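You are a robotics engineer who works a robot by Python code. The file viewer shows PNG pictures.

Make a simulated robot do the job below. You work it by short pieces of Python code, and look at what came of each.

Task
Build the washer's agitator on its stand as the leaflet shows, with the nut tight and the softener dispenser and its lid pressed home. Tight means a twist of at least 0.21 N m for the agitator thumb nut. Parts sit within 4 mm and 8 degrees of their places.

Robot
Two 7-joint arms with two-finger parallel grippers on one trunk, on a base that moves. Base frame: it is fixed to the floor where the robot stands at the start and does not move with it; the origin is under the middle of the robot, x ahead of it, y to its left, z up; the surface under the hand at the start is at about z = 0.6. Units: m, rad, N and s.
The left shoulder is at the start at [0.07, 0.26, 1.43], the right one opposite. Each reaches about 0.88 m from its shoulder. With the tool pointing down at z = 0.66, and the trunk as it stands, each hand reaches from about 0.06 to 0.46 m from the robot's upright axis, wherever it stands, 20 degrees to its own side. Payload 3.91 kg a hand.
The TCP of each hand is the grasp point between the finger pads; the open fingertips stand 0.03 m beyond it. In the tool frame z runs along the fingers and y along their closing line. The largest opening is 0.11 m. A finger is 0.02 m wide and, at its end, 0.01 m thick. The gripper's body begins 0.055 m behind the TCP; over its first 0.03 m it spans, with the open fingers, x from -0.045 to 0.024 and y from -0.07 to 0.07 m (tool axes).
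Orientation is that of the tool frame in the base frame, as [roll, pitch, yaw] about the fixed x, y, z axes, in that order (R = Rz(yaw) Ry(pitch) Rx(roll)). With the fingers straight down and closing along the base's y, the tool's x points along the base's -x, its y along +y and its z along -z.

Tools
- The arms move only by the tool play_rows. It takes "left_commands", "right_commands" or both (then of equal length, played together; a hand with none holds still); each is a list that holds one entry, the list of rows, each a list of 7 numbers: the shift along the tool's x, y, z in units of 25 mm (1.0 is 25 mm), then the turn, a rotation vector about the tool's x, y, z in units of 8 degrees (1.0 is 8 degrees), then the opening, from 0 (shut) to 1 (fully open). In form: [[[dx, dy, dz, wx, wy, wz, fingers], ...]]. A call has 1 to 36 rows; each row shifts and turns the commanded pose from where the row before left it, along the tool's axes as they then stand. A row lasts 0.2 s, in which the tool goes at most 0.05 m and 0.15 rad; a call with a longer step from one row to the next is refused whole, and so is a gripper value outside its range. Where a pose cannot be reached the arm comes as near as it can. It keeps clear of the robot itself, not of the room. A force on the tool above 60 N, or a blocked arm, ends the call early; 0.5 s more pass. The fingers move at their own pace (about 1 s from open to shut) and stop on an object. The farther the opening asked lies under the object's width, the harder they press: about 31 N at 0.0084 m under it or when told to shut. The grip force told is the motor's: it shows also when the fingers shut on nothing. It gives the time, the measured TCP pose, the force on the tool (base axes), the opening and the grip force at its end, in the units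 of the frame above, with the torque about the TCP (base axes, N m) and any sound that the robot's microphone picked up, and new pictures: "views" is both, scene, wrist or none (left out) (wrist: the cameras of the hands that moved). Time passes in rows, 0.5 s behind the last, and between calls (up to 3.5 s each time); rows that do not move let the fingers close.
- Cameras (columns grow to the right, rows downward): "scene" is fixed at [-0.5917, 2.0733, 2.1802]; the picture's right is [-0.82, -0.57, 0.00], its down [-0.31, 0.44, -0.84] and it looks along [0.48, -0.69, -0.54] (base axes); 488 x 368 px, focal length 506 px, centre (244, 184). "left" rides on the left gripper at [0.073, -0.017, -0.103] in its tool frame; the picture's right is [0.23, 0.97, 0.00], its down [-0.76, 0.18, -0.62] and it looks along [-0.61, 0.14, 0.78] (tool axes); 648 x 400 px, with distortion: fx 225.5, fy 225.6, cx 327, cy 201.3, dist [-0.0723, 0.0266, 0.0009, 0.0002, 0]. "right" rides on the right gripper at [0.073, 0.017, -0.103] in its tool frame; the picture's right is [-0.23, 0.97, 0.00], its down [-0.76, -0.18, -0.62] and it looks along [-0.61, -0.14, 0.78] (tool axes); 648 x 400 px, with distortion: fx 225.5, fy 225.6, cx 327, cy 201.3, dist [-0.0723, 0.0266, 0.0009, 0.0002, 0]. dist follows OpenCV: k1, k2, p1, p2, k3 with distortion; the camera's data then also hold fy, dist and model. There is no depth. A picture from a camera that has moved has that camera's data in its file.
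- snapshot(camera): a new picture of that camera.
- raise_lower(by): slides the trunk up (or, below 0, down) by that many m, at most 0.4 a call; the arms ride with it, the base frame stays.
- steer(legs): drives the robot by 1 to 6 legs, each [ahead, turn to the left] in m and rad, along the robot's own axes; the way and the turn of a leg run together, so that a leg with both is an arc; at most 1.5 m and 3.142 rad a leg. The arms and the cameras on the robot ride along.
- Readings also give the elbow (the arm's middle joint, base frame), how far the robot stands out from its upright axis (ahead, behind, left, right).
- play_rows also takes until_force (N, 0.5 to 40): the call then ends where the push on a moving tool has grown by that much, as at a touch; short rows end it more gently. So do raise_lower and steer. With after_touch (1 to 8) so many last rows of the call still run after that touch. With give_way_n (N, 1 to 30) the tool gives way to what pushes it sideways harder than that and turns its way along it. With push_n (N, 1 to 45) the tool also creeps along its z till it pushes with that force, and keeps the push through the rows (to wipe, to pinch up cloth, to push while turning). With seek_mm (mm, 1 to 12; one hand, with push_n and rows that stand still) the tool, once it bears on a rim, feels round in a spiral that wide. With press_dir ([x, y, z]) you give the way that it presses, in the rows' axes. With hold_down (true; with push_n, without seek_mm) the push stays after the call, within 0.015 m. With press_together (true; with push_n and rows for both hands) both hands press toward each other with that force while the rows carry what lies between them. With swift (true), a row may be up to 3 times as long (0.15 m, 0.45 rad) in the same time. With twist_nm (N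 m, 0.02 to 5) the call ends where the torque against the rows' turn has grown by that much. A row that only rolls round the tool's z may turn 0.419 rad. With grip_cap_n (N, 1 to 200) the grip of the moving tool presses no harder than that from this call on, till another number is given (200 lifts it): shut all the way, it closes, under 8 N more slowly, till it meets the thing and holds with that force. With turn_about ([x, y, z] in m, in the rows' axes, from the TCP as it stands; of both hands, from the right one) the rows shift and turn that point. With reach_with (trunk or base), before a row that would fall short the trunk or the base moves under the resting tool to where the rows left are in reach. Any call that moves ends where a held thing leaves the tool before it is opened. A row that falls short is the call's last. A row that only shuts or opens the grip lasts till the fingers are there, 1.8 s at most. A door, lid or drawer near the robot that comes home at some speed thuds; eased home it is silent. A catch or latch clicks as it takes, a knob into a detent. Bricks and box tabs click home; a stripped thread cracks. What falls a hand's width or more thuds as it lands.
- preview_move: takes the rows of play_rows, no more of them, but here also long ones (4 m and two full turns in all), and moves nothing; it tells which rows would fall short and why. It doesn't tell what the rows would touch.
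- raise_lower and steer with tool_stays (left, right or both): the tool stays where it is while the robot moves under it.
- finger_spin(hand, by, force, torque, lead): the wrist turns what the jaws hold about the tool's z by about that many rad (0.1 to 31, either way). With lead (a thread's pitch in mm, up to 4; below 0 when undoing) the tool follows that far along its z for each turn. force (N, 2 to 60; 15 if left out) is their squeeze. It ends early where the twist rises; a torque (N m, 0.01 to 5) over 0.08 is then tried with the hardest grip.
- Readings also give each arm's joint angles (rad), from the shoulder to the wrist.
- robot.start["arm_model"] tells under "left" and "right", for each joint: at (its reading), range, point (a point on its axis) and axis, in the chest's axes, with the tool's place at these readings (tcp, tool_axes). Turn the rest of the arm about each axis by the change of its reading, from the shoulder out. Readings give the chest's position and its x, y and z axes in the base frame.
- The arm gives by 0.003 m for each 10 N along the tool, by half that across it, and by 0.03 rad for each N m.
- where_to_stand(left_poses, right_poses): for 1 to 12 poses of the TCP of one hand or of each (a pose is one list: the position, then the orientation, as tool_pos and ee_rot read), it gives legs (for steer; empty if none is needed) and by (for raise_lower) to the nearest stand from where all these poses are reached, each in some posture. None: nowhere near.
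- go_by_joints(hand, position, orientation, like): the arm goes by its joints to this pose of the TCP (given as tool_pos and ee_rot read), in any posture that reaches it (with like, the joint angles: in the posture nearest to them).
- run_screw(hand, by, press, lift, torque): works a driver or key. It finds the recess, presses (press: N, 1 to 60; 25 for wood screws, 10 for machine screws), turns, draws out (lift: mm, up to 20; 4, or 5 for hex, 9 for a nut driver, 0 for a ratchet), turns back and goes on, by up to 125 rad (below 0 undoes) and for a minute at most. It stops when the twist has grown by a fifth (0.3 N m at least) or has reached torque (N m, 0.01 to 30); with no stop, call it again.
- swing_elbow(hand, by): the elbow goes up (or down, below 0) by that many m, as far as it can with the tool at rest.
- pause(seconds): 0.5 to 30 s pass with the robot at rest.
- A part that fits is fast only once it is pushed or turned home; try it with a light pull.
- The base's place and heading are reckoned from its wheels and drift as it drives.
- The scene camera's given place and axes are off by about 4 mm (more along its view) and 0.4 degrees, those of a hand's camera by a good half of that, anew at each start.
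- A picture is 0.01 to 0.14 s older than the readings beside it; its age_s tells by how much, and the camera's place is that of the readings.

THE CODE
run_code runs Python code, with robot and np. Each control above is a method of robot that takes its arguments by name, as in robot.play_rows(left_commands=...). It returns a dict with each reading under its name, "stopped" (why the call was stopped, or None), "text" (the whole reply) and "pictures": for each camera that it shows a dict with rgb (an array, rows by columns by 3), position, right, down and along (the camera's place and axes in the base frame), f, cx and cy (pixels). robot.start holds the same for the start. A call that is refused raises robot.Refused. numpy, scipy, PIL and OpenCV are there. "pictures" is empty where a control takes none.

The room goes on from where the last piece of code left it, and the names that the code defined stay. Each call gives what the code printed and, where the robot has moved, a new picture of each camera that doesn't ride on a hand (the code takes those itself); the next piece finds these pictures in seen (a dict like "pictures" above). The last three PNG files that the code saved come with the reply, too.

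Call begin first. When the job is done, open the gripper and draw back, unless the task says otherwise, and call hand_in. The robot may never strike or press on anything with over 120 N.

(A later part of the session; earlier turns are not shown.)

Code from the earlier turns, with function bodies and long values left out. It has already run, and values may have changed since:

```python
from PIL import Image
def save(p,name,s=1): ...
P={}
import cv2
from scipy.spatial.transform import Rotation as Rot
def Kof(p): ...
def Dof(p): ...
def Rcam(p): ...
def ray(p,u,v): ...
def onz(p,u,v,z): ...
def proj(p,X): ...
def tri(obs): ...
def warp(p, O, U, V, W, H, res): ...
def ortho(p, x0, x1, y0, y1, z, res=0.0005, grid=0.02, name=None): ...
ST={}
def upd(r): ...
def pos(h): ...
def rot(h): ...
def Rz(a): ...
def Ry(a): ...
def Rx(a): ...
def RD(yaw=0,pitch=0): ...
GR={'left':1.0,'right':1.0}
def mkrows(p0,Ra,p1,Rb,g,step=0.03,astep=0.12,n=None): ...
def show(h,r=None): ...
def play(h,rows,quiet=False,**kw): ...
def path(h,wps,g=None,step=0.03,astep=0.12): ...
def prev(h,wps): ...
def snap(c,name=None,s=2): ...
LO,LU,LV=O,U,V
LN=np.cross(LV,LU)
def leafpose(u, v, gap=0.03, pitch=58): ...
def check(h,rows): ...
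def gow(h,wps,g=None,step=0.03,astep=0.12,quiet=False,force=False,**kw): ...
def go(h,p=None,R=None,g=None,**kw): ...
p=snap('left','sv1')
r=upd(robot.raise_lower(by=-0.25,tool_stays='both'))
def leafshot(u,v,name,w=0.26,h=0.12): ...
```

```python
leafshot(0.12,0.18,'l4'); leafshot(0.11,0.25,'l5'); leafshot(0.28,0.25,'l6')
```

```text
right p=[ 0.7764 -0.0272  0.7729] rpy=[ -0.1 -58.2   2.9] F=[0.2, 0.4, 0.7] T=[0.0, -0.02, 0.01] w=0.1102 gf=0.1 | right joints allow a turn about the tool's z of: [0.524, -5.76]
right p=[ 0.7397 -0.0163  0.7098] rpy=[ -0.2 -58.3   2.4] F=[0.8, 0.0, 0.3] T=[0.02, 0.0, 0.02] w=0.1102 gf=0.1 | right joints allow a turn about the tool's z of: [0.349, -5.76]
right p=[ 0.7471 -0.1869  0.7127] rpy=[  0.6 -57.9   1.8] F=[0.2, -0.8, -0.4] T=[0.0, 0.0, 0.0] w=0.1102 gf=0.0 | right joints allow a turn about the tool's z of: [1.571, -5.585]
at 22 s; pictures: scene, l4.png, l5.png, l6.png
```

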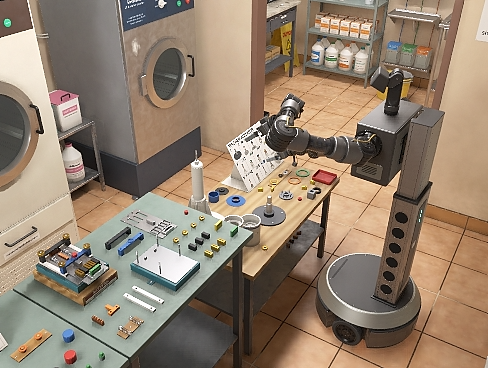

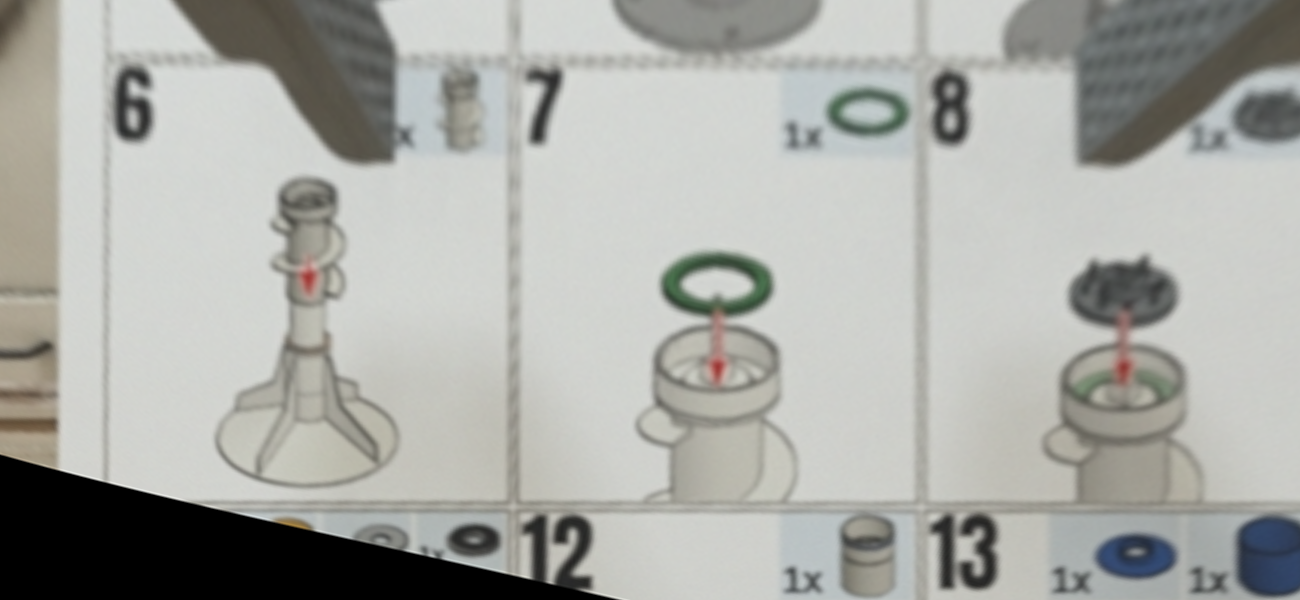

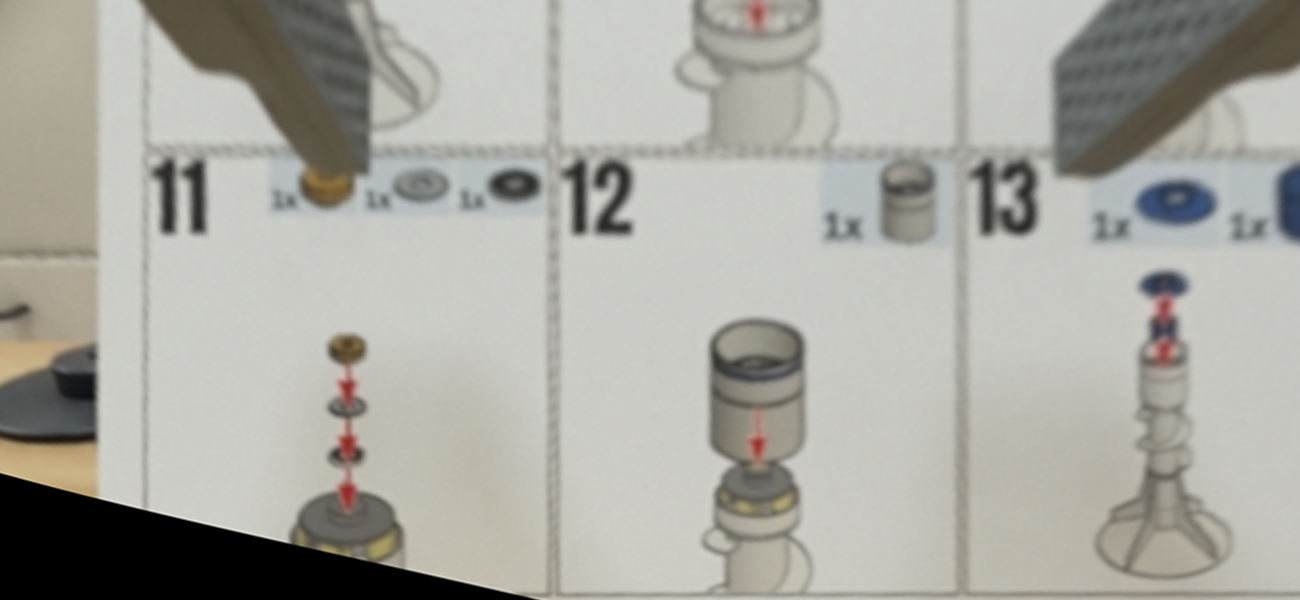

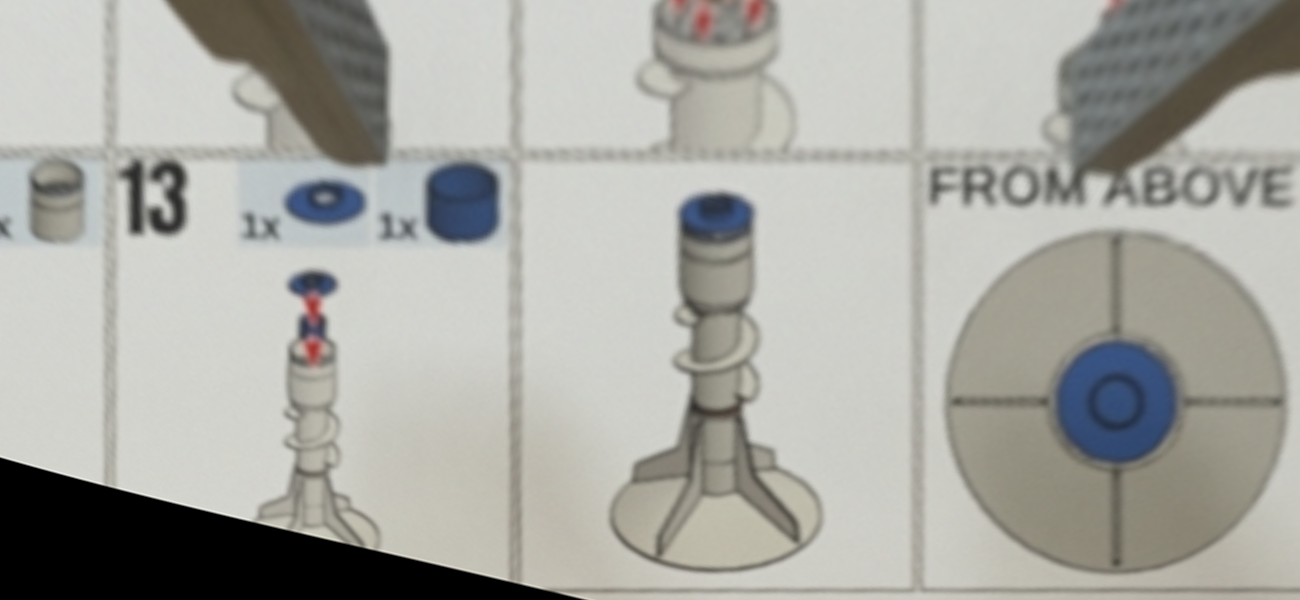

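```python
CAMT={'right':np.array([0.073,0.017,-0.103]),'left':np.array([0.073,-0.017,-0.103])}
def sidepose(u,v,a=55,d=0.048):
    a=np.radians(a); N=-LN
    z=np.cos(a)*N-np.sin(a)*LU; y=-np.cos(a)*LU-np.sin(a)*N; x=np.cross(y,z); R=np.stack([x,y,z],1)
    n=R.T@N; dist=d-n@CAMT['right']
    dv=np.array([-0.12,-0.72,0.68]); X=LO+u*LU+v*LV
    C=X-R@dv*dist/(dv@n); return C-R@CAMT['right'],R
go('right',pos('right')+0.06*LN+np.array([0,0,0.04]),None,g=0.0)
pp,RR=sidepose(0.293,0.172); print(pp,RR)
gow('right',[(pp+0.05*LN,RR)])
go('right',pp,RR,step=0.015)
p=snap('right','ls1')
Image.fromarray(warp(p,LO+(0.293-0.03)*LU+(0.172-0.025)*LV,LU,LV,0.06,0.05,0.00006)).save('w.png')
```

```text
right p=[ 0.6952 -0.1899  0.7836] rpy=[  0.5 -58.    1.8] F=[0.2, 0.3, 0.1] T=[0.01, 0.01, -0.02] w=0.0002 gf=21.4 | right joints allow a turn about the tool's z of: [1.222, -5.585]
[ 0.803  -0.1308  0.7873] [[-0.5024 -0.7324  0.4595]
 [-0.022   0.5421  0.8401]
 [-0.8643  0.412  -0.2885]]
right p=[ 0.7619 -0.1329  0.8129] rpy=[ 55.5 -59.4   2.3] F=[-0.7, 0.5, -0.1] T=[-0.01, 0.0, 0.0] w=0.0002 gf=21.3 | right joints allow a turn about the tool's z of: [2.094, -5.411]
Traceback (most recent call last):
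  File "code10", line 12, in <module>
    go('right',pp,RR,step=0.015)
    ~~^^^^^^^^^^^^^^^^^^^^^^^^^^
  File "code7", line 11, in go
    def go(h,p=None,R=None,g=None,**kw): return gow(h,[(p,R)],g,**kw)
                                                ~~~^^^^^^^^^^^^^^^^^^
  File "code7", line 9, in gow
    if not ok: raise RuntimeError(t)
               ^^^^^^^^^^^^^^^^^^^^^
RuntimeError: right hand would fall short: row 2, 3, 4 (row 2: the arm is stretched; short by 0.006 m and 0.0 rad; the last pose is in reach with the trunk moved by -0.1 m; with reach_with the robot looks for a place from which the rows are in reach)
at 26 s; pictures: scene
```

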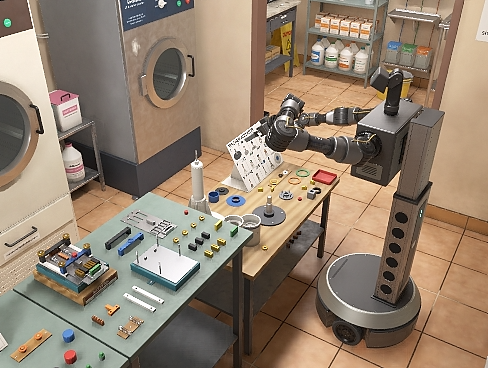

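```python
r=upd(robot.raise_lower(by=-0.1,tool_stays='right')); show('right',r); show('left')
go('right',pp,RR,step=0.015)
p=snap('right','ls1')
Image.fromarray(warp(p,LO+(0.293-0.03)*LU+(0.172-0.025)*LV,LU,LV,0.06,0.05,0.00006)).save('w.png')
```

```text
right p=[ 0.7621 -0.1333  0.813 ] rpy=[ 55.3 -59.6   2.5] F=[0.4, 0.5, -0.8] T=[0.04, 0.01, 0.03] w=0.0002 gf=21.7
left p=[0.5544 0.3116 1.0217] rpy=[ -0.3 -49.6   0.2] F=[-0.4, 0.7, -1.0] T=[-0.01, 0.02, -0.02] w=0.1100 gf=0.0
right p=[ 0.8029 -0.1307  0.785 ] rpy=[ 54.6 -59.8   2.8] F=[0.1, 0.1, 0.7] T=[0.01, 0.01, -0.01] w=0.0002 gf=21.6 | right joints allow a turn about the tool's z of: [1.745, -5.411]
at 29 s; pictures: scene, ls1.png, w.png
```

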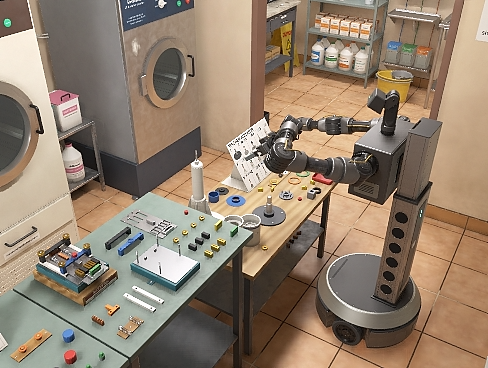

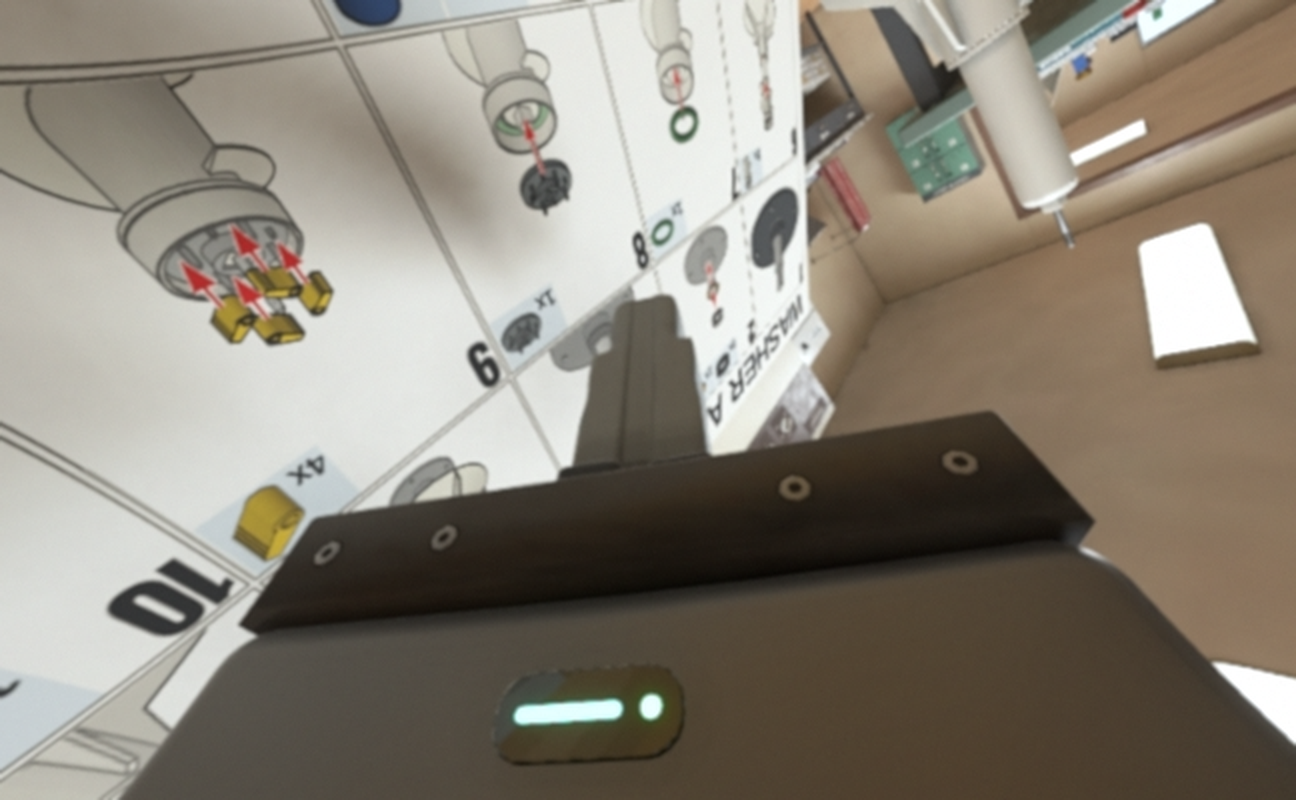

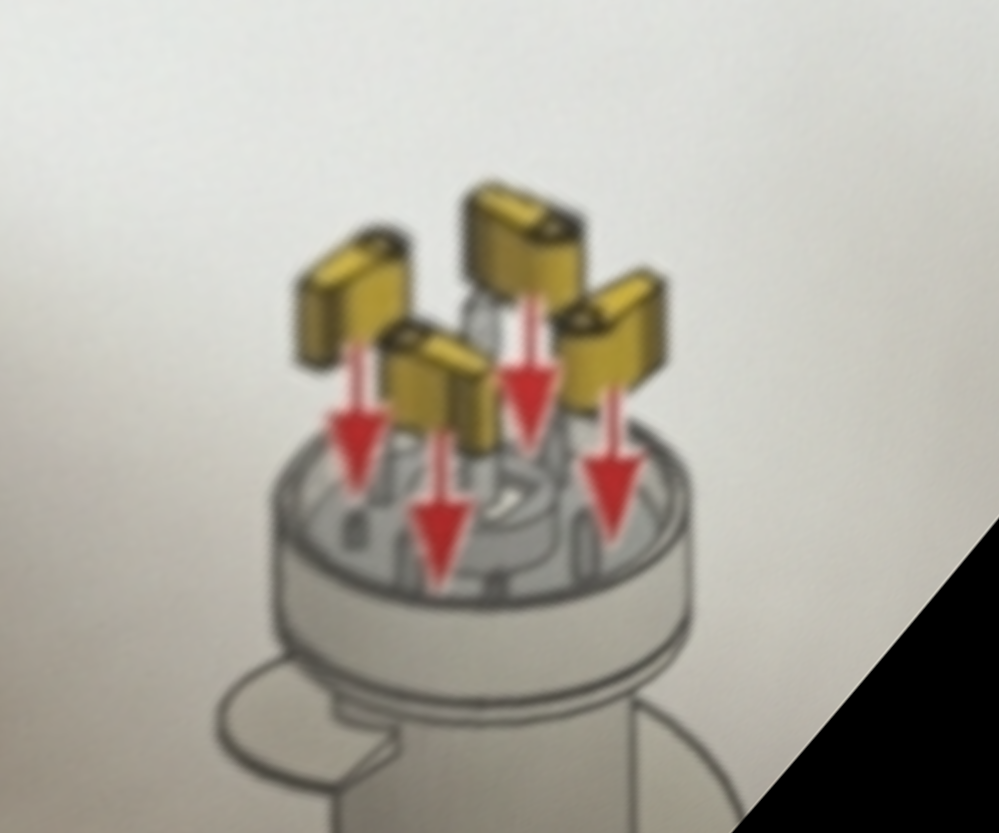

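```python
def sideshot(u,v,name,w=0.06,h=0.06):
    go('right',*sidepose(u,v),step=0.02)
    p=snap('right'); P[name]=p
    Image.fromarray(warp(p,LO+(u-w/2)*LU+(v-h/2)*LV,LU,LV,w,h,0.00008)).save(name+'.png')
sideshot(0.373,0.172,'s10'); sideshot(0.212,0.172,'s8'); sideshot(0.212,0.085,'s3')
```

```text
right p=[ 0.8055 -0.2096  0.7895] rpy=[ 54.5 -59.7   2.8] F=[-0.1, 0.3, 1.0] T=[0.02, 0.0, -0.01] w=0.0002 gf=21.5 | right joints allow a turn about the tool's z of: [1.222, -4.887]
right p=[ 0.8002 -0.0488  0.7857] rpy=[ 55.2 -60.    2.3] F=[-0.5, 0.5, 0.4] T=[0.0, 0.0, 0.01] w=0.0002 gf=21.7 | right joints allow a turn about the tool's z of: [1.745, -5.411]
Traceback (most recent call last):
  File "code12", line 6, in <module>
    sideshot(0.373,0.172,'s10'); sideshot(0.212,0.172,'s8'); sideshot(0.212,0.085,'s3')
                                                             ~~~~~~~~^^^^^^^^^^^^^^^^^^
  File "code12", line 3, in sideshot
    go('right',*sidepose(u,v),step=0.02)
    ~~^^^^^^^^^^^^^^^^^^^^^^^^^^^^^^^^^^
  File "code7", line 11, in go
    def go(h,p=None,R=None,g=None,**kw): return gow(h,[(p,R)],g,**kw)
                                                ~~~^^^^^^^^^^^^^^^^^^
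  File "code7", line 9, in gow
    if not ok: raise RuntimeError(t)
               ^^^^^^^^^^^^^^^^^^^^^
RuntimeError: right hand would fall short: row 4, 5 (row 4: the arm is stretched; short by 0.011 m and 0.0 rad; the last pose is in reach with the trunk moved by -0.1 m; with reach_with the robot looks for a place from which the rows are in reach)
at 33 s; pictures: scene, s10.png, s8.png
```

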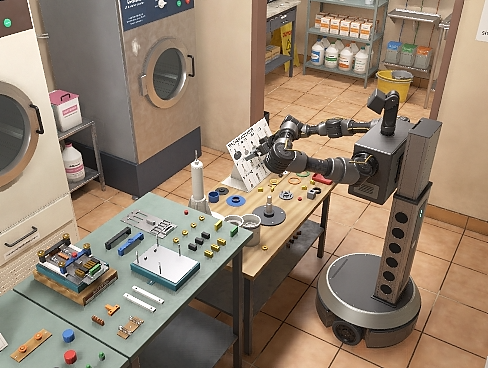

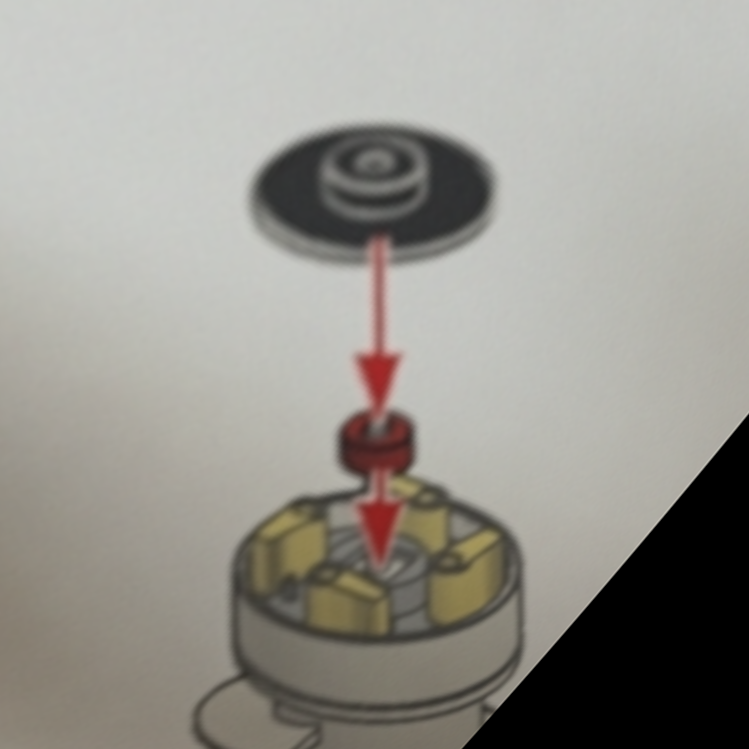

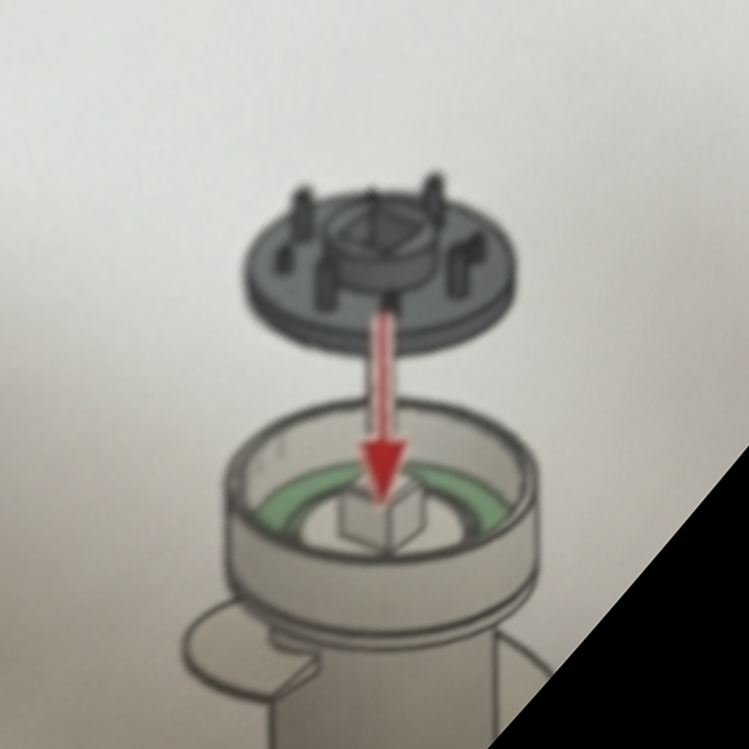

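```python
go('right',pos('right')+0.08*LN,None)
r=upd(robot.raise_lower(by=0.15)); 
gow('right',[([0.66,-0.12,0.90],RD(0,45))],g=1.0)
r=upd(robot.raise_lower(by=0.15,tool_stays='right')); show('right',r); show('left')
print(ST['right_joint angles'],ST['left_joint angles'],ST['chest position'])
prev('right',[([0.45,-0.12,0.80],RD(0,0))])
```

```text
right p=[ 0.731  -0.0529  0.8269] rpy=[ 55.2 -60.    2.2] F=[0.8, 0.1, -0.6] T=[-0.03, -0.01, -0.02] w=0.0002 gf=21.4 | right joints allow a turn about the tool's z of: [2.793, -5.411]
right p=[ 0.6589 -0.1189  0.9013] rpy=[  0.4 -44.7  -0.1] F=[0.3, -0.1, -0.6] T=[0.0, -0.03, -0.01] w=0.1100 gf=0.0 | right joints allow a turn about the tool's z of: [3.665, -6.109]
right p=[ 0.6606 -0.1185  0.9005] rpy=[  0.3 -44.6   0. ] F=[0.0, 0.6, 0.3] T=[-0.01, 0.01, -0.03] w=0.1100 gf=0.1
left p=[0.5539 0.3122 1.3199] rpy=[ -0.3 -49.6   0.3] F=[-0.6, 0.6, -0.2] T=[0.02, -0.02, 0.02] w=0.1100 gf=0.0
[1.175, 0.304, -1.831, 1.344, -0.49, -0.883, 2.225] [2.072, 0.901, -1.599, 2.248, -1.463, -0.374, 2.904] [0.0001, 0.0005, 1.3537]
every row is in reach
at 41 s; pictures: scene
```

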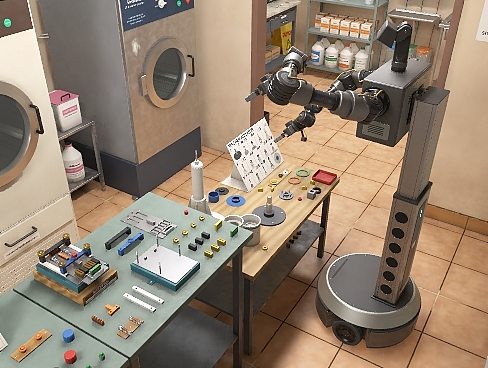

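```python
go('right',[0.45,-0.12,0.80],RD(0,0))
p=snap('right','sv2')
ortho(p,0.34,0.80,-0.36,0.30,0.603,res=0.0005,name='o.png',grid=0.04)
print(ST['right_joint angles'])
```

```text
right p=[ 0.4498 -0.1201  0.7987] rpy=[-0.3 -0.1 -0.2] F=[-0.5, 0.2, -0.1] T=[0.03, 0.0, 0.01] w=0.1100 gf=0.1 | right joints allow a turn about the tool's z of: [0.524, -6.109]
[0.965, 0.269, -1.616, 1.356, -1.22, -0.522, 2.58]
at 43 s; pictures: scene, sv2.png, o.png
```

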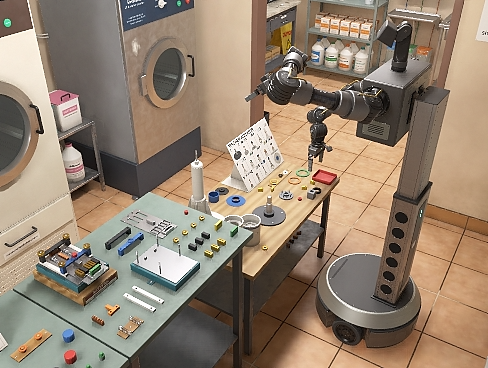

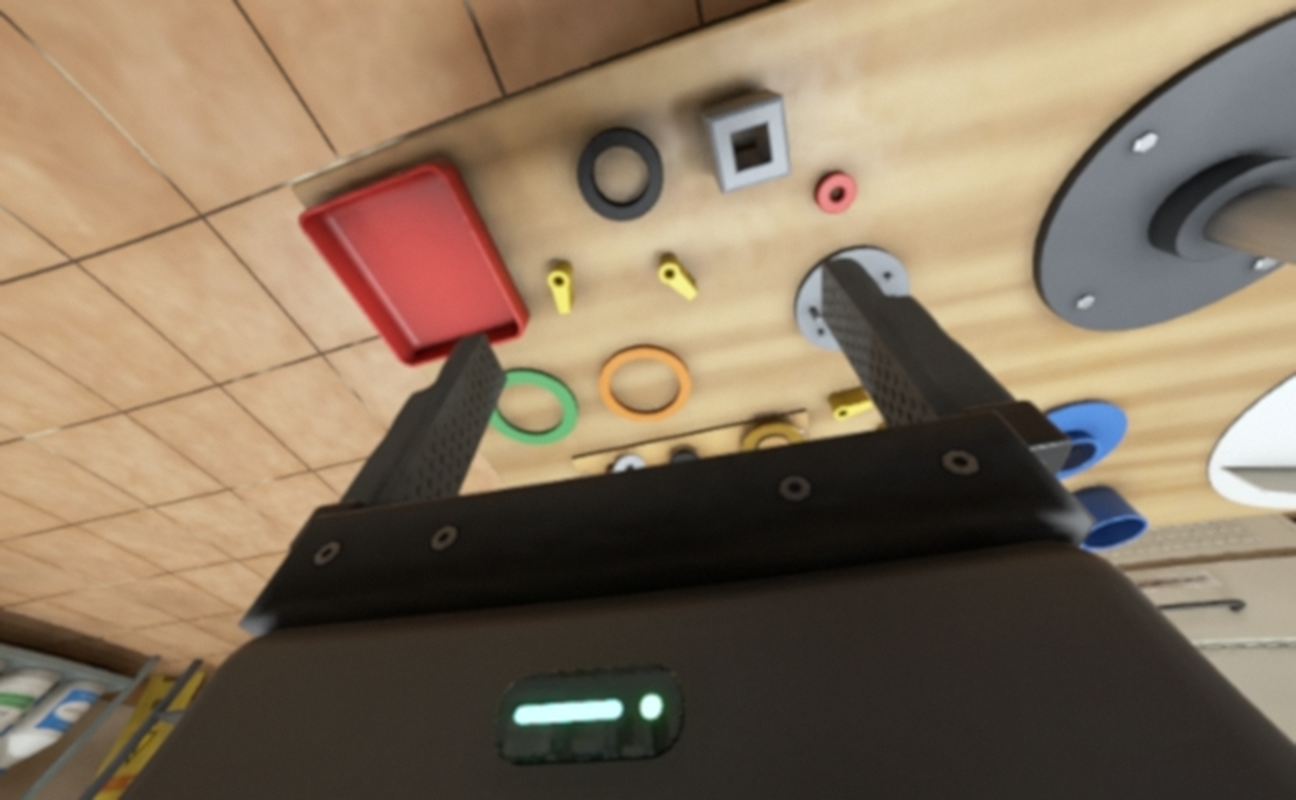

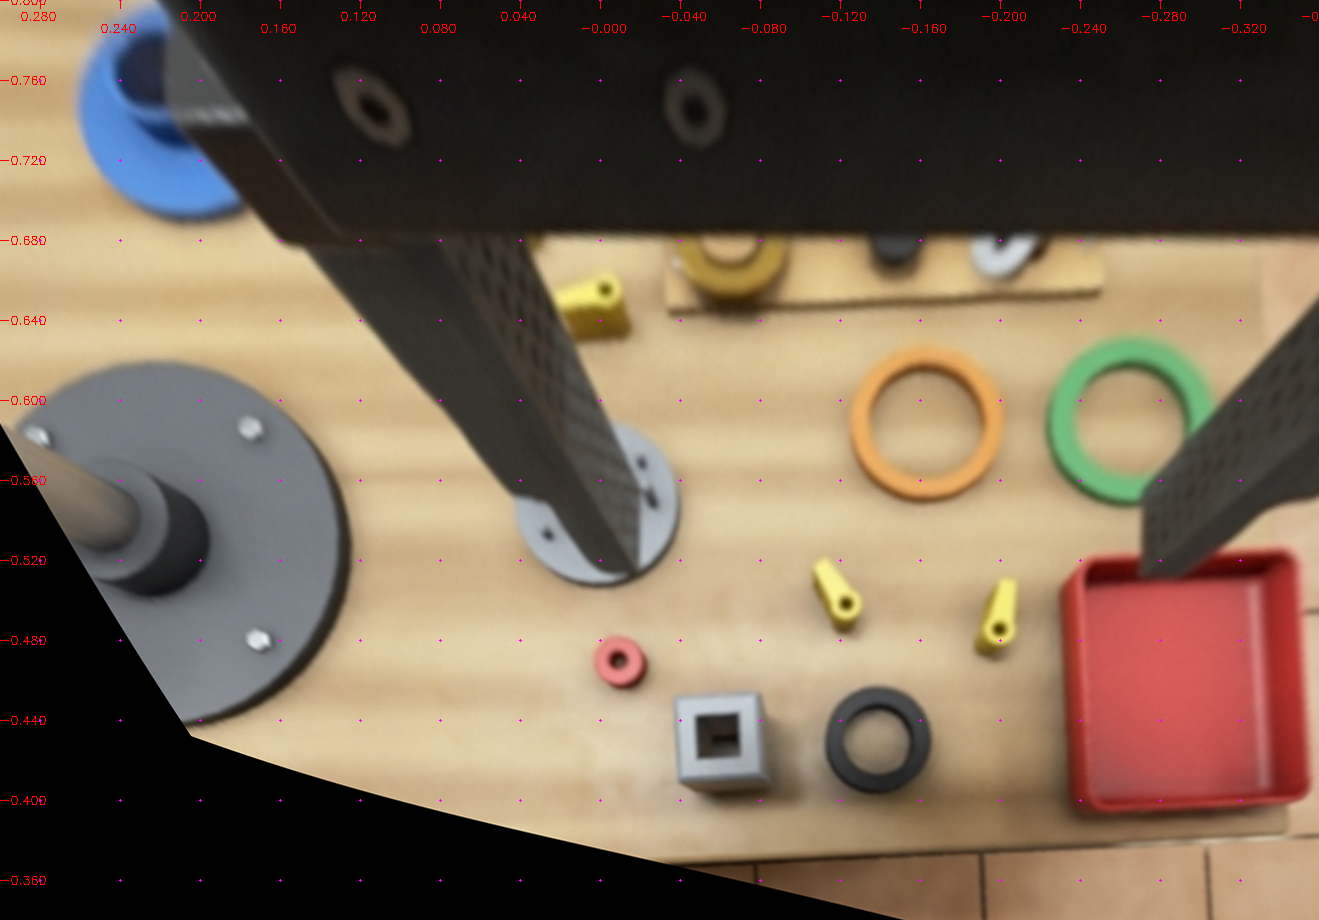

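```python
from scipy.optimize import least_squares
AM=robot.start['arm_model']
def fk(h,q,full=False):
    m=AM[h]; R=np.eye(3); t=np.zeros(3); pts=[]
    for i in range(7):
        a=np.array(m['axis'][i]); a=a/np.linalg.norm(a); c=np.array(m['point'][i]); pts.append(R@c+t)
        Ri=Rot.from_rotvec(a*(q[i]-m['at'][i])).as_matrix(); t=R@(c-Ri@c)+t; R=R@Ri
    p=R@np.array(m['tcp'])+t; Rt=R@np.array(m['tool_axes']).T
    return (p,Rt,np.array(pts)) if full else (p,Rt)
def chest(): return np.array(ST['chest position']),np.array(ST['chest axes']).T
for h in ['left','right']:
    c,Rc=chest(); p,Rt,pts=fk(h,ST[h+'_joint angles'],True); print(c+Rc@p,pos(h),np.degrees(Rot.from_matrix((Rc@Rt).T@rot(h)).magnitude())); print(pts+c)
def ik(h,p,R,q0,c=None,Rc=None,w=0.002):
    if c is None: c,Rc=chest()
    lo,hi=np.array(AM[h]['range']).T; pl=Rc.T@(np.array(p)-c); Rl=Rc.T@R
    mid=(lo+hi)/2; hf=(hi-lo)/2
    def f(q):
        a,b=fk(h,q); return np.r_[(a-pl),0.2*Rot.from_matrix(b.T@Rl).as_rotvec(),w*((q-mid)/hf)**4]
    s=least_squares(f,np.clip(q0,lo+0.021,hi-0.021),bounds=(lo+0.02,hi-0.02),max_nfev=80)
    return s.x,np.linalg.norm(s.fun[:6])
rng=np.random.default_rng(0)
def iks(h,p,R,c=None,Rc=None,n=10):
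    lo,hi=np.array(AM[h]['range']).T; out=[]
    for i in range(n):
        q,e=ik(h,p,R,lo+(hi-lo)*rng.uniform(0.15,0.85,7),c,Rc)
        if e<0.002 and all(np.abs(q-o).max()>0.3 for o in out): out.append(q)
    return out
c=np.array([0,0,1.43])
for z in [1.0,1.1,1.18]:
    for q in iks('left',[0.53,0.22,z],RD(0),c,np.eye(3)): print(z,q,fk('left',q,True)[2][3]+c)
```

```text
[0.555  0.312  1.3213] [0.5546 0.3112 1.3208] 0.16085386125172024
[[0.0708 0.189  1.3547]
 [0.0708 0.2613 1.3547]
 [0.1326 0.3503 1.3884]
 [0.2988 0.5388 1.478 ]
 [0.3728 0.3193 1.5119]
 [0.41   0.3124 1.4442]
 [0.452  0.3123 1.4087]]
[ 0.4498 -0.1194  0.7986] [ 0.4498 -0.1201  0.7987] 0.09450567052870942
[[ 0.0708 -0.1866  1.3547]
 [ 0.0708 -0.259   1.3547]
 [ 0.1607 -0.2891  1.2924]
 [ 0.3767 -0.3297  1.1411]
 [ 0.4823 -0.1389  1.056 ]
 [ 0.4497 -0.1185  0.9886]
 [ 0.4497 -0.1187  0.9336]]
1.0 [ 1.4073  0.4547 -1.9018  1.5099 -1.1599 -0.1225  2.6251] [0.4163 0.4    1.3627]
1.1 [ 1.6777  0.4728 -2.003   1.6989 -1.179   0.0468  2.7853] [0.4189 0.4074 1.4545]
1.18 [ 1.8851  0.4715 -2.0527  1.7779 -1.1874  0.2061  2.8491] [0.4067 0.4076 1.5245]
at 43 s; pictures: none, as the robot has not moved
```

```python
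r=upd(robot.raise_lower(by=0.07))
prev('left',[([0.45,0.40,1.15],RD(0,20)),([0.45,0.40,1.02],RD(0,0))])
gow('left',[([0.45,0.40,1.15],RD(0,20)),([0.45,0.40,1.02],RD(0,0))])
p=snap('left','sv3')
ortho(p,0.34,0.92,0.05,0.75,0.603,res=0.0006,name='o.png',grid=0.04)
print(ST['left_joint angles'])
```

```text
every row is in reach
left p=[0.4521 0.4013 1.0225] rpy=[-0.3 -0.1 -0. ] F=[0.9, -1.0, 0.4] T=[0.03, 0.01, 0.0] w=0.1100 gf=0.0 | left joints allow a turn about the tool's z of: [5.411, -0.524]
[1.541, 0.946, -2.07, 1.82, -1.061, -0.14, 2.412]
at 48 s; pictures: scene, sv3.png, o.png
```

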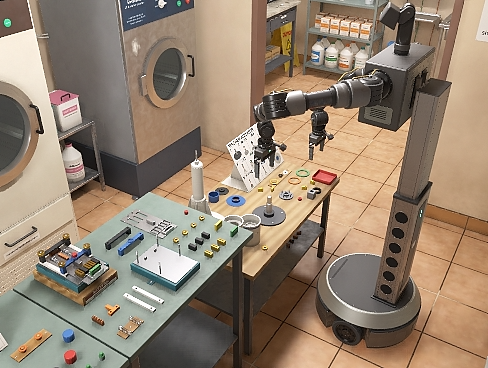

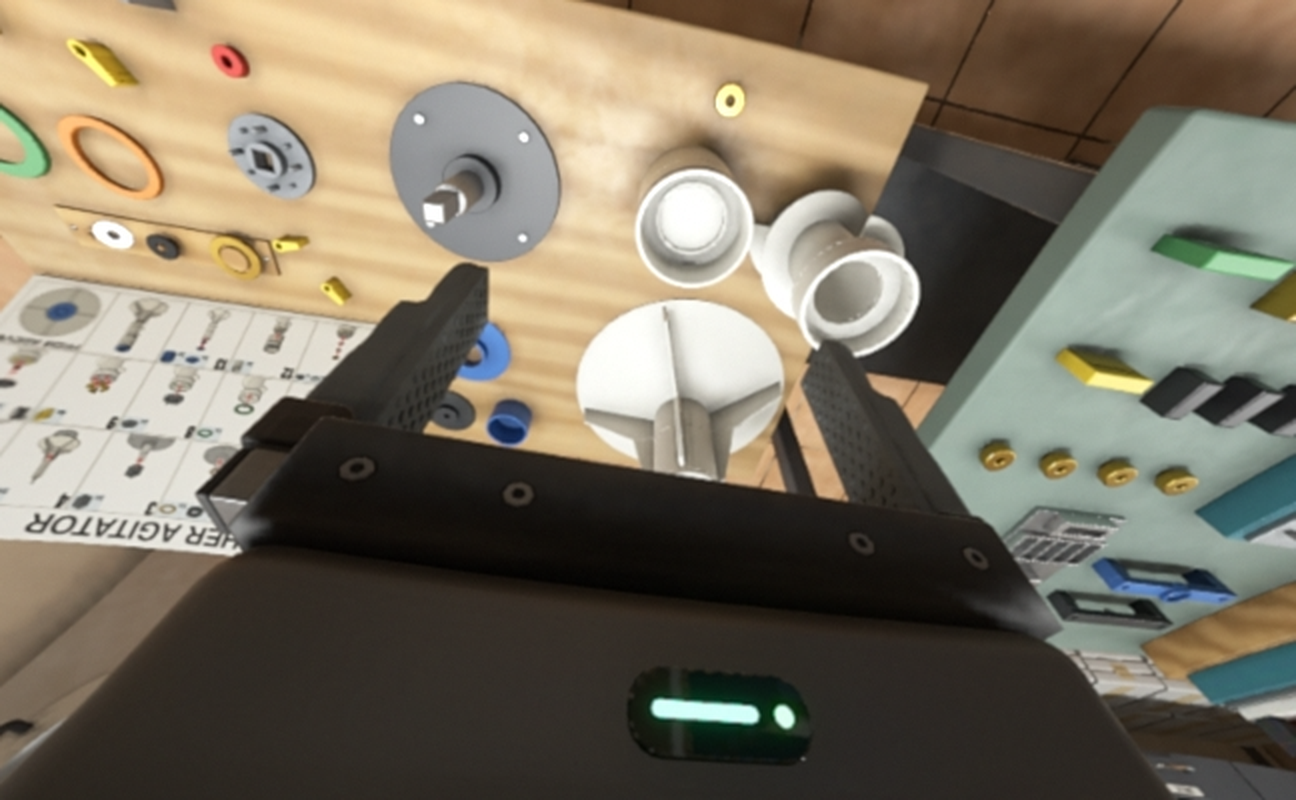

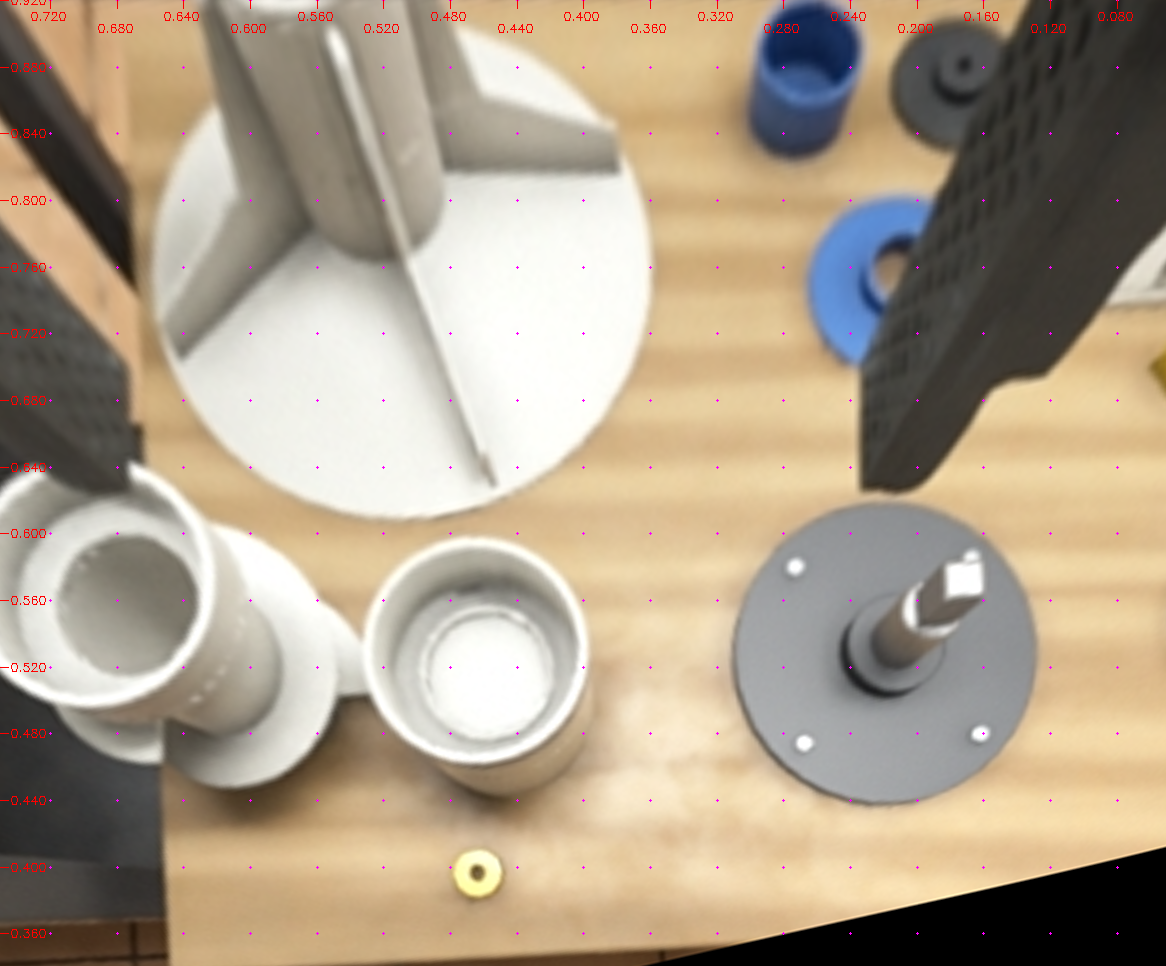

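```python
SC=np.array([0.53,0.22,0.61])
CAL={'left':[],'right':[]}
def settle(h,n=2,**kw): return play(h,[[0,0,0,0,0,0,GR[h]]]*n,quiet=True,**kw)
def shot(h):
    p=snap(h); p['tp']=pos(h); p['tR']=rot(h); p['h']=h; p['q']=np.array(ST[h+'_joint angles']); return p
go('right',[0.42,-0.25,0.92],RD(0,10),quiet=True)
go('left',[0.50,0.25,0.95],RD(0),quiet=True)
for (dx,dy,z,yaw,pit) in [(0,0,0.92,0,0),(-0.01,0,0.80,0,0),(0.0,0.03,0.80,-45,0),(0,0.01,0.80,-90,0),(0.02,0.02,0.88,-135,0),(0.01,0,0.80,-180,0),(0.0,-0.01,0.80,-225,0),(0.03,0.0,0.9,-180,-10),(0,0.06,0.88,-90,12),(-0.08,0,0.84,-10,15),(0.03,-0.04,0.84,15,-12)]:
    try:
        # turn in safe increments
        go('left',[SC[0]+dx,SC[1]+dy,z],RD(yaw,pit),quiet=True)
    except RuntimeError as e:
        print(yaw,e); continue
    settle('left'); p=shot('left'); CAL['left'].append(p); print(pos('left'),ST['left_joint angles'])
def sheet(ims,name,cols=3,s=1):
    ims=[np.asarray(i) for i in ims]; h=max(i.shape[0] for i in ims); w=max(i.shape[1] for i in ims)
    rows=(len(ims)+cols-1)//cols; S=np.zeros((h*rows,w*min(cols,len(ims)),3),np.uint8)
    for k,i in enumerate(ims): S[(k//cols)*h:(k//cols)*h+i.shape[0],(k%cols)*w:(k%cols)*w+i.shape[1]]=i
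    im=Image.fromarray(S)
    if s!=1: im=im.resize((int(im.width*s),int(im.height*s)),Image.LANCZOS)
    im.save(name)
sheet([p['rgb'][:260] for p in CAL['left']],'s.png')
```

```text
[0.5307 0.2179 0.9202] [1.309, 0.377, -2.025, 1.333, -0.984, -0.115, 2.548]
[0.5185 0.2211 0.801 ] [1.077, 0.244, -2.087, 0.935, -0.791, -0.056, 2.37]
[0.5302 0.2498 0.8015] [1.107, 0.26, -2.187, 0.904, -0.726, 0.035, 1.6]
[0.5311 0.2298 0.8005] [1.1, 0.218, -2.192, 0.881, -0.73, 0.04, 0.829]
[0.5485 0.2407 0.8793] [1.283, 0.319, -2.187, 1.141, -0.817, 0.012, 0.138]
[0.5404 0.2194 0.8017] [1.101, 0.164, -2.234, 0.805, -0.724, 0.103, -0.723]
[0.529  0.2109 0.7998] [1.108, 0.173, -2.231, 0.878, -0.726, 0.049, -1.468]
[0.5609 0.2196 0.8996] [1.211, 0.414, -1.915, 1.297, -0.888, -0.323, -0.723]
[0.5296 0.2805 0.8799] [0.962, 0.581, -1.435, 1.141, -1.063, -0.168, 0.431]
[0.4499 0.2184 0.8398] [0.543, 0.578, -1.136, 1.552, -0.888, -0.876, 1.765]
[0.5576 0.182  0.8412] [0.897, 0.012, -0.447, 0.164, -0.929, -0.995, 1.311]
at 79 s; pictures: scene, s.png
```

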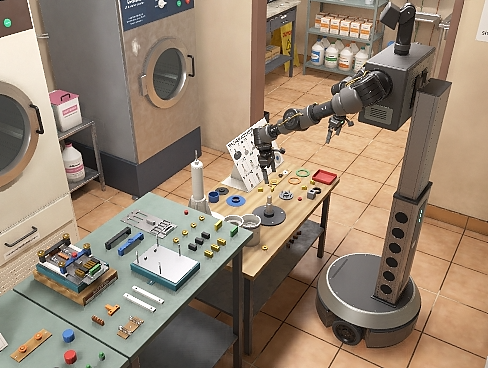

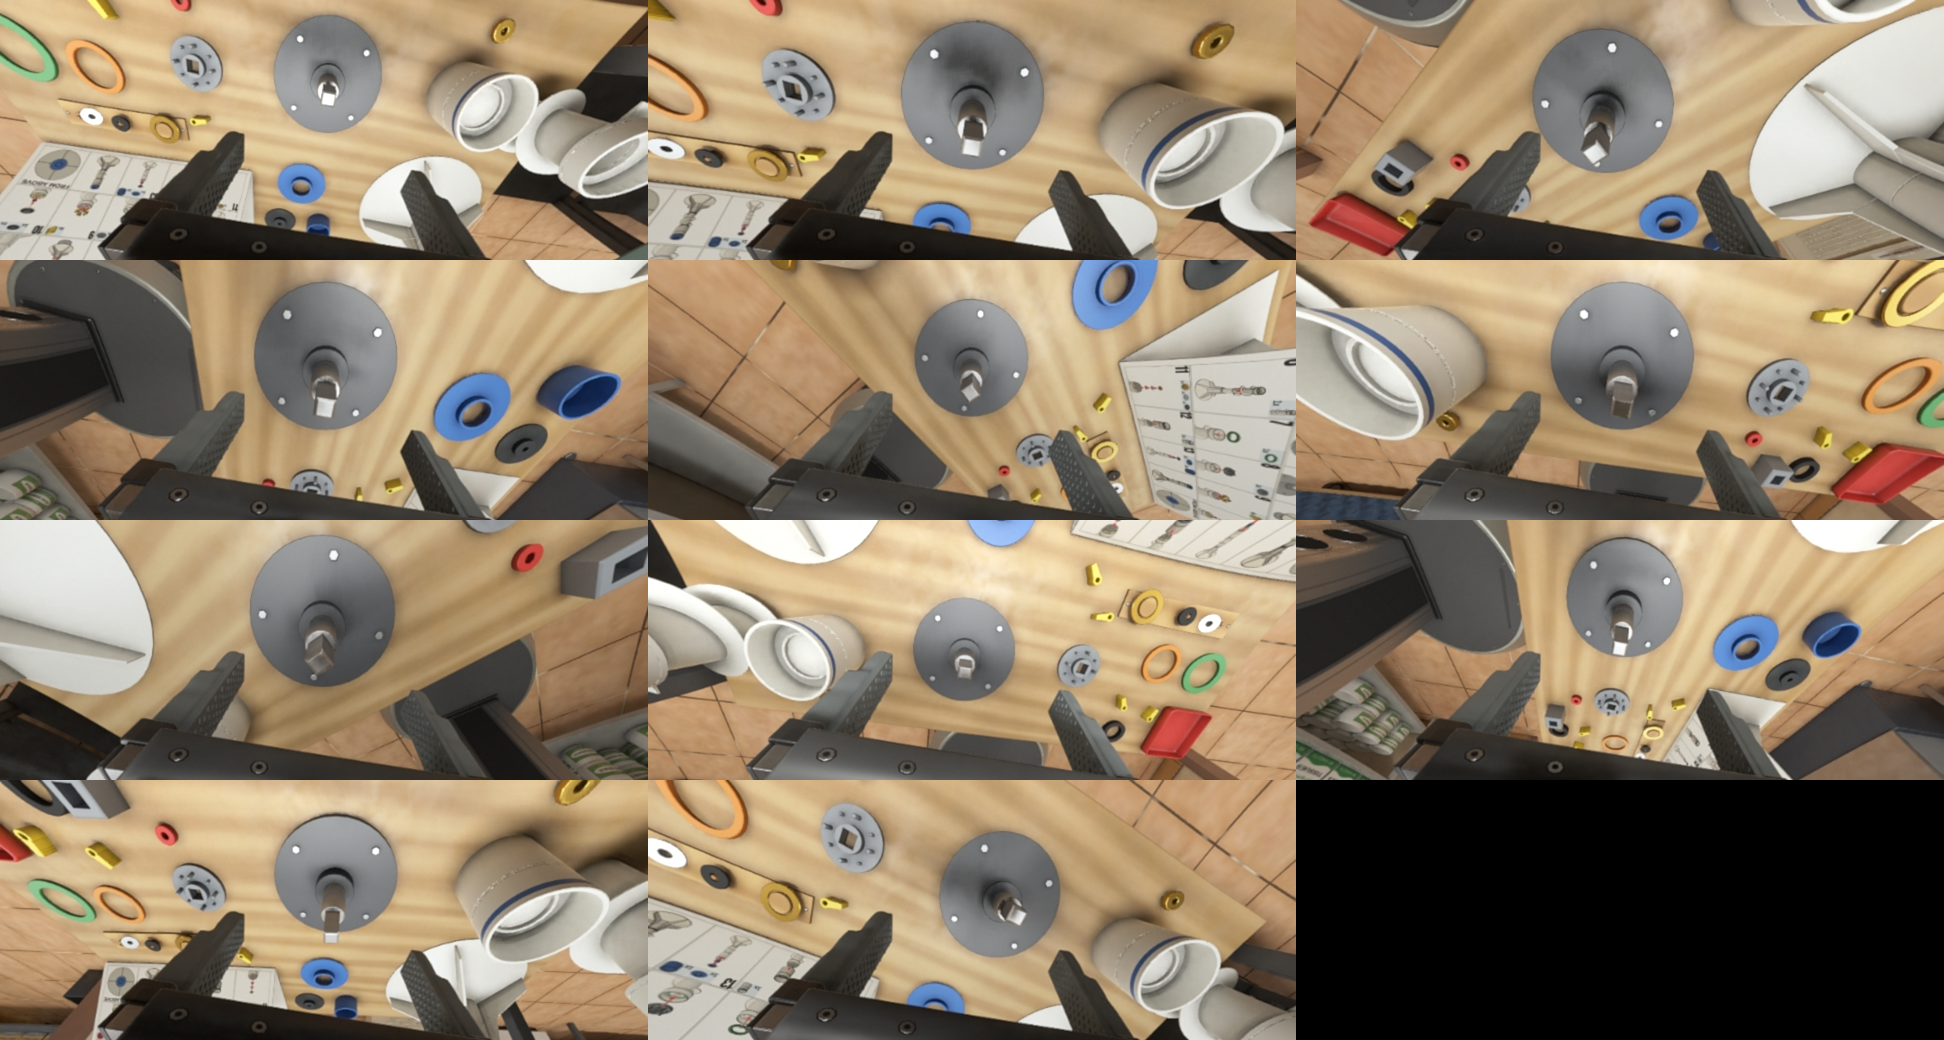

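```python
for p in CAL['left'][:5]:
    print(p['tR'].T@(p['position']-p['tp']), (Rcam(p)@p['tR']).ravel())
def blob(p,uv,rad=6):
    g=np.asarray(p['rgb']).astype(float).mean(2); u,v=uv
    if not(10<u<638 and 10<v<390): return None
    u0,v0=int(round(u)),int(round(v)); w=cv2.GaussianBlur(g,(0,0),1.5)[v0-3:v0+4,u0-3:u0+4]
    k=np.unravel_index(w.argmax(),w.shape); u0+=k[1]-3; v0+=k[0]-3
    w=g[v0-rad:v0+rad+1,u0-rad:u0+rad+1]; bg=np.median(np.r_[w[0],w[-1],w[:,0],w[:,-1]])
    if w.max()-bg<35: return None
    ww=np.clip(w-bg-0.3*(w.max()-bg),0,0.4*(w.max()-bg)); yy,xx=np.mgrid[-rad:rad+1,-rad:rad+1]
    return np.array([u0+(ww*xx).sum()/ww.sum(),v0+(ww*yy).sum()/ww.sum()])
p0=CAL['left'][0]
B0=[onz(p0,u,v,0.612) for u,v in [(300,39),(367,53),(351,118),(294,108)]]; print(np.array(B0))
OBS=[]
for i,p in enumerate(CAL['left']):
    for j,b in enumerate(B0):
        uv=proj(p,b)[0]; d=blob(p,uv)
        if d is not None: OBS.append((i,j,d)); print(i,j,np.round(d-uv,1),end=' | ')
    print()
```

```text
[ 0.0744 -0.0168 -0.1053] [ 0.2283  0.9736 -0.0029 -0.7617  0.1766 -0.6235 -0.6065  0.1445  0.7819]
[ 0.0712 -0.0167 -0.1038] [ 0.2266  0.9741 -0.0008 -0.7622  0.1768 -0.6228 -0.6064  0.1417  0.7824]
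[ 0.0742 -0.0175 -0.104 ] [ 0.2259  0.9742  0.0008 -0.7625  0.1774 -0.6222 -0.6063  0.14    0.7829]
[ 0.0736 -0.0185 -0.1028] [ 0.2269  0.9738  0.0003 -0.7611  0.1775 -0.6239 -0.6077  0.1414  0.7815]
[ 0.0727 -0.0164 -0.1031] [ 0.2276  0.9738  0.0008 -0.7619  0.1786 -0.6225 -0.6064  0.141   0.7826]
[[0.4786 0.1659 0.612 ]
 [0.4728 0.2713 0.612 ]
 [0.5776 0.2763 0.612 ]
 [0.5833 0.1722 0.612 ]]
0 0 [-0.5 -0.4] | 0 1 [-0.9 -0.4] | 0 2 [-0.6 -0.5] | 0 3 [-0.8 -0.6] | 
1 0 [-0.6  1.4] | 1 1 [-1.7  1.4] | 1 2 [-1.1  0.5] | 1 3 [-1.   0.4] | 
2 0 [ 0.1 -0.1] | 2 1 [-0.6  0.7] | 2 2 [-0.5 -0.1] | 2 3 [-2.7 -5.1] | 
3 0 [ 1.  -0.1] | 3 1 [1.4 1.5] | 3 2 [0.6 1. ] | 3 3 [0.3 0.6] | 
4 0 [ 1.5 -0.7] | 4 1 [ 2.4 -0. ] | 4 2 [ 1.9 -0. ] | 4 3 [ 1.6 -0. ] | 
5 0 [ 0.7 -1.5] | 5 1 [ 1.7 -1.7] | 5 2 [ 1.6 -1.2] | 5 3 [ 1.7 -0.8] | 
6 0 [ 0.3 -1.5] | 6 1 [ 1.1 -2.6] | 6 2 [ 0.7 -1.5] | 6 3 [ 1.5 -1.5] | 
7 0 [ 0.8 -1.2] | 7 1 [ 1.2 -1.7] | 7 2 [ 1.  -1.5] | 7 3 [ 1.2 -1.3] | 
8 0 [1.2 0. ] | 8 1 [1.6 1.4] | 8 2 [0.9 0.9] | 8 3 [0.5 0.2] | 
9 0 [-0.3  0.1] | 9 1 [-1.2  0.2] | 9 2 [-0.6 -0.3] | 9 3 [-0.9 -0.5] | 
10 0 [-0.9 -0.2] | 10 1 [-1.6 -0.6] | 10 2 [-1.1 -0.6] | 10 3 [-1.2 -0.9] |
at 79 s; pictures: none, as the robot has not moved
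```

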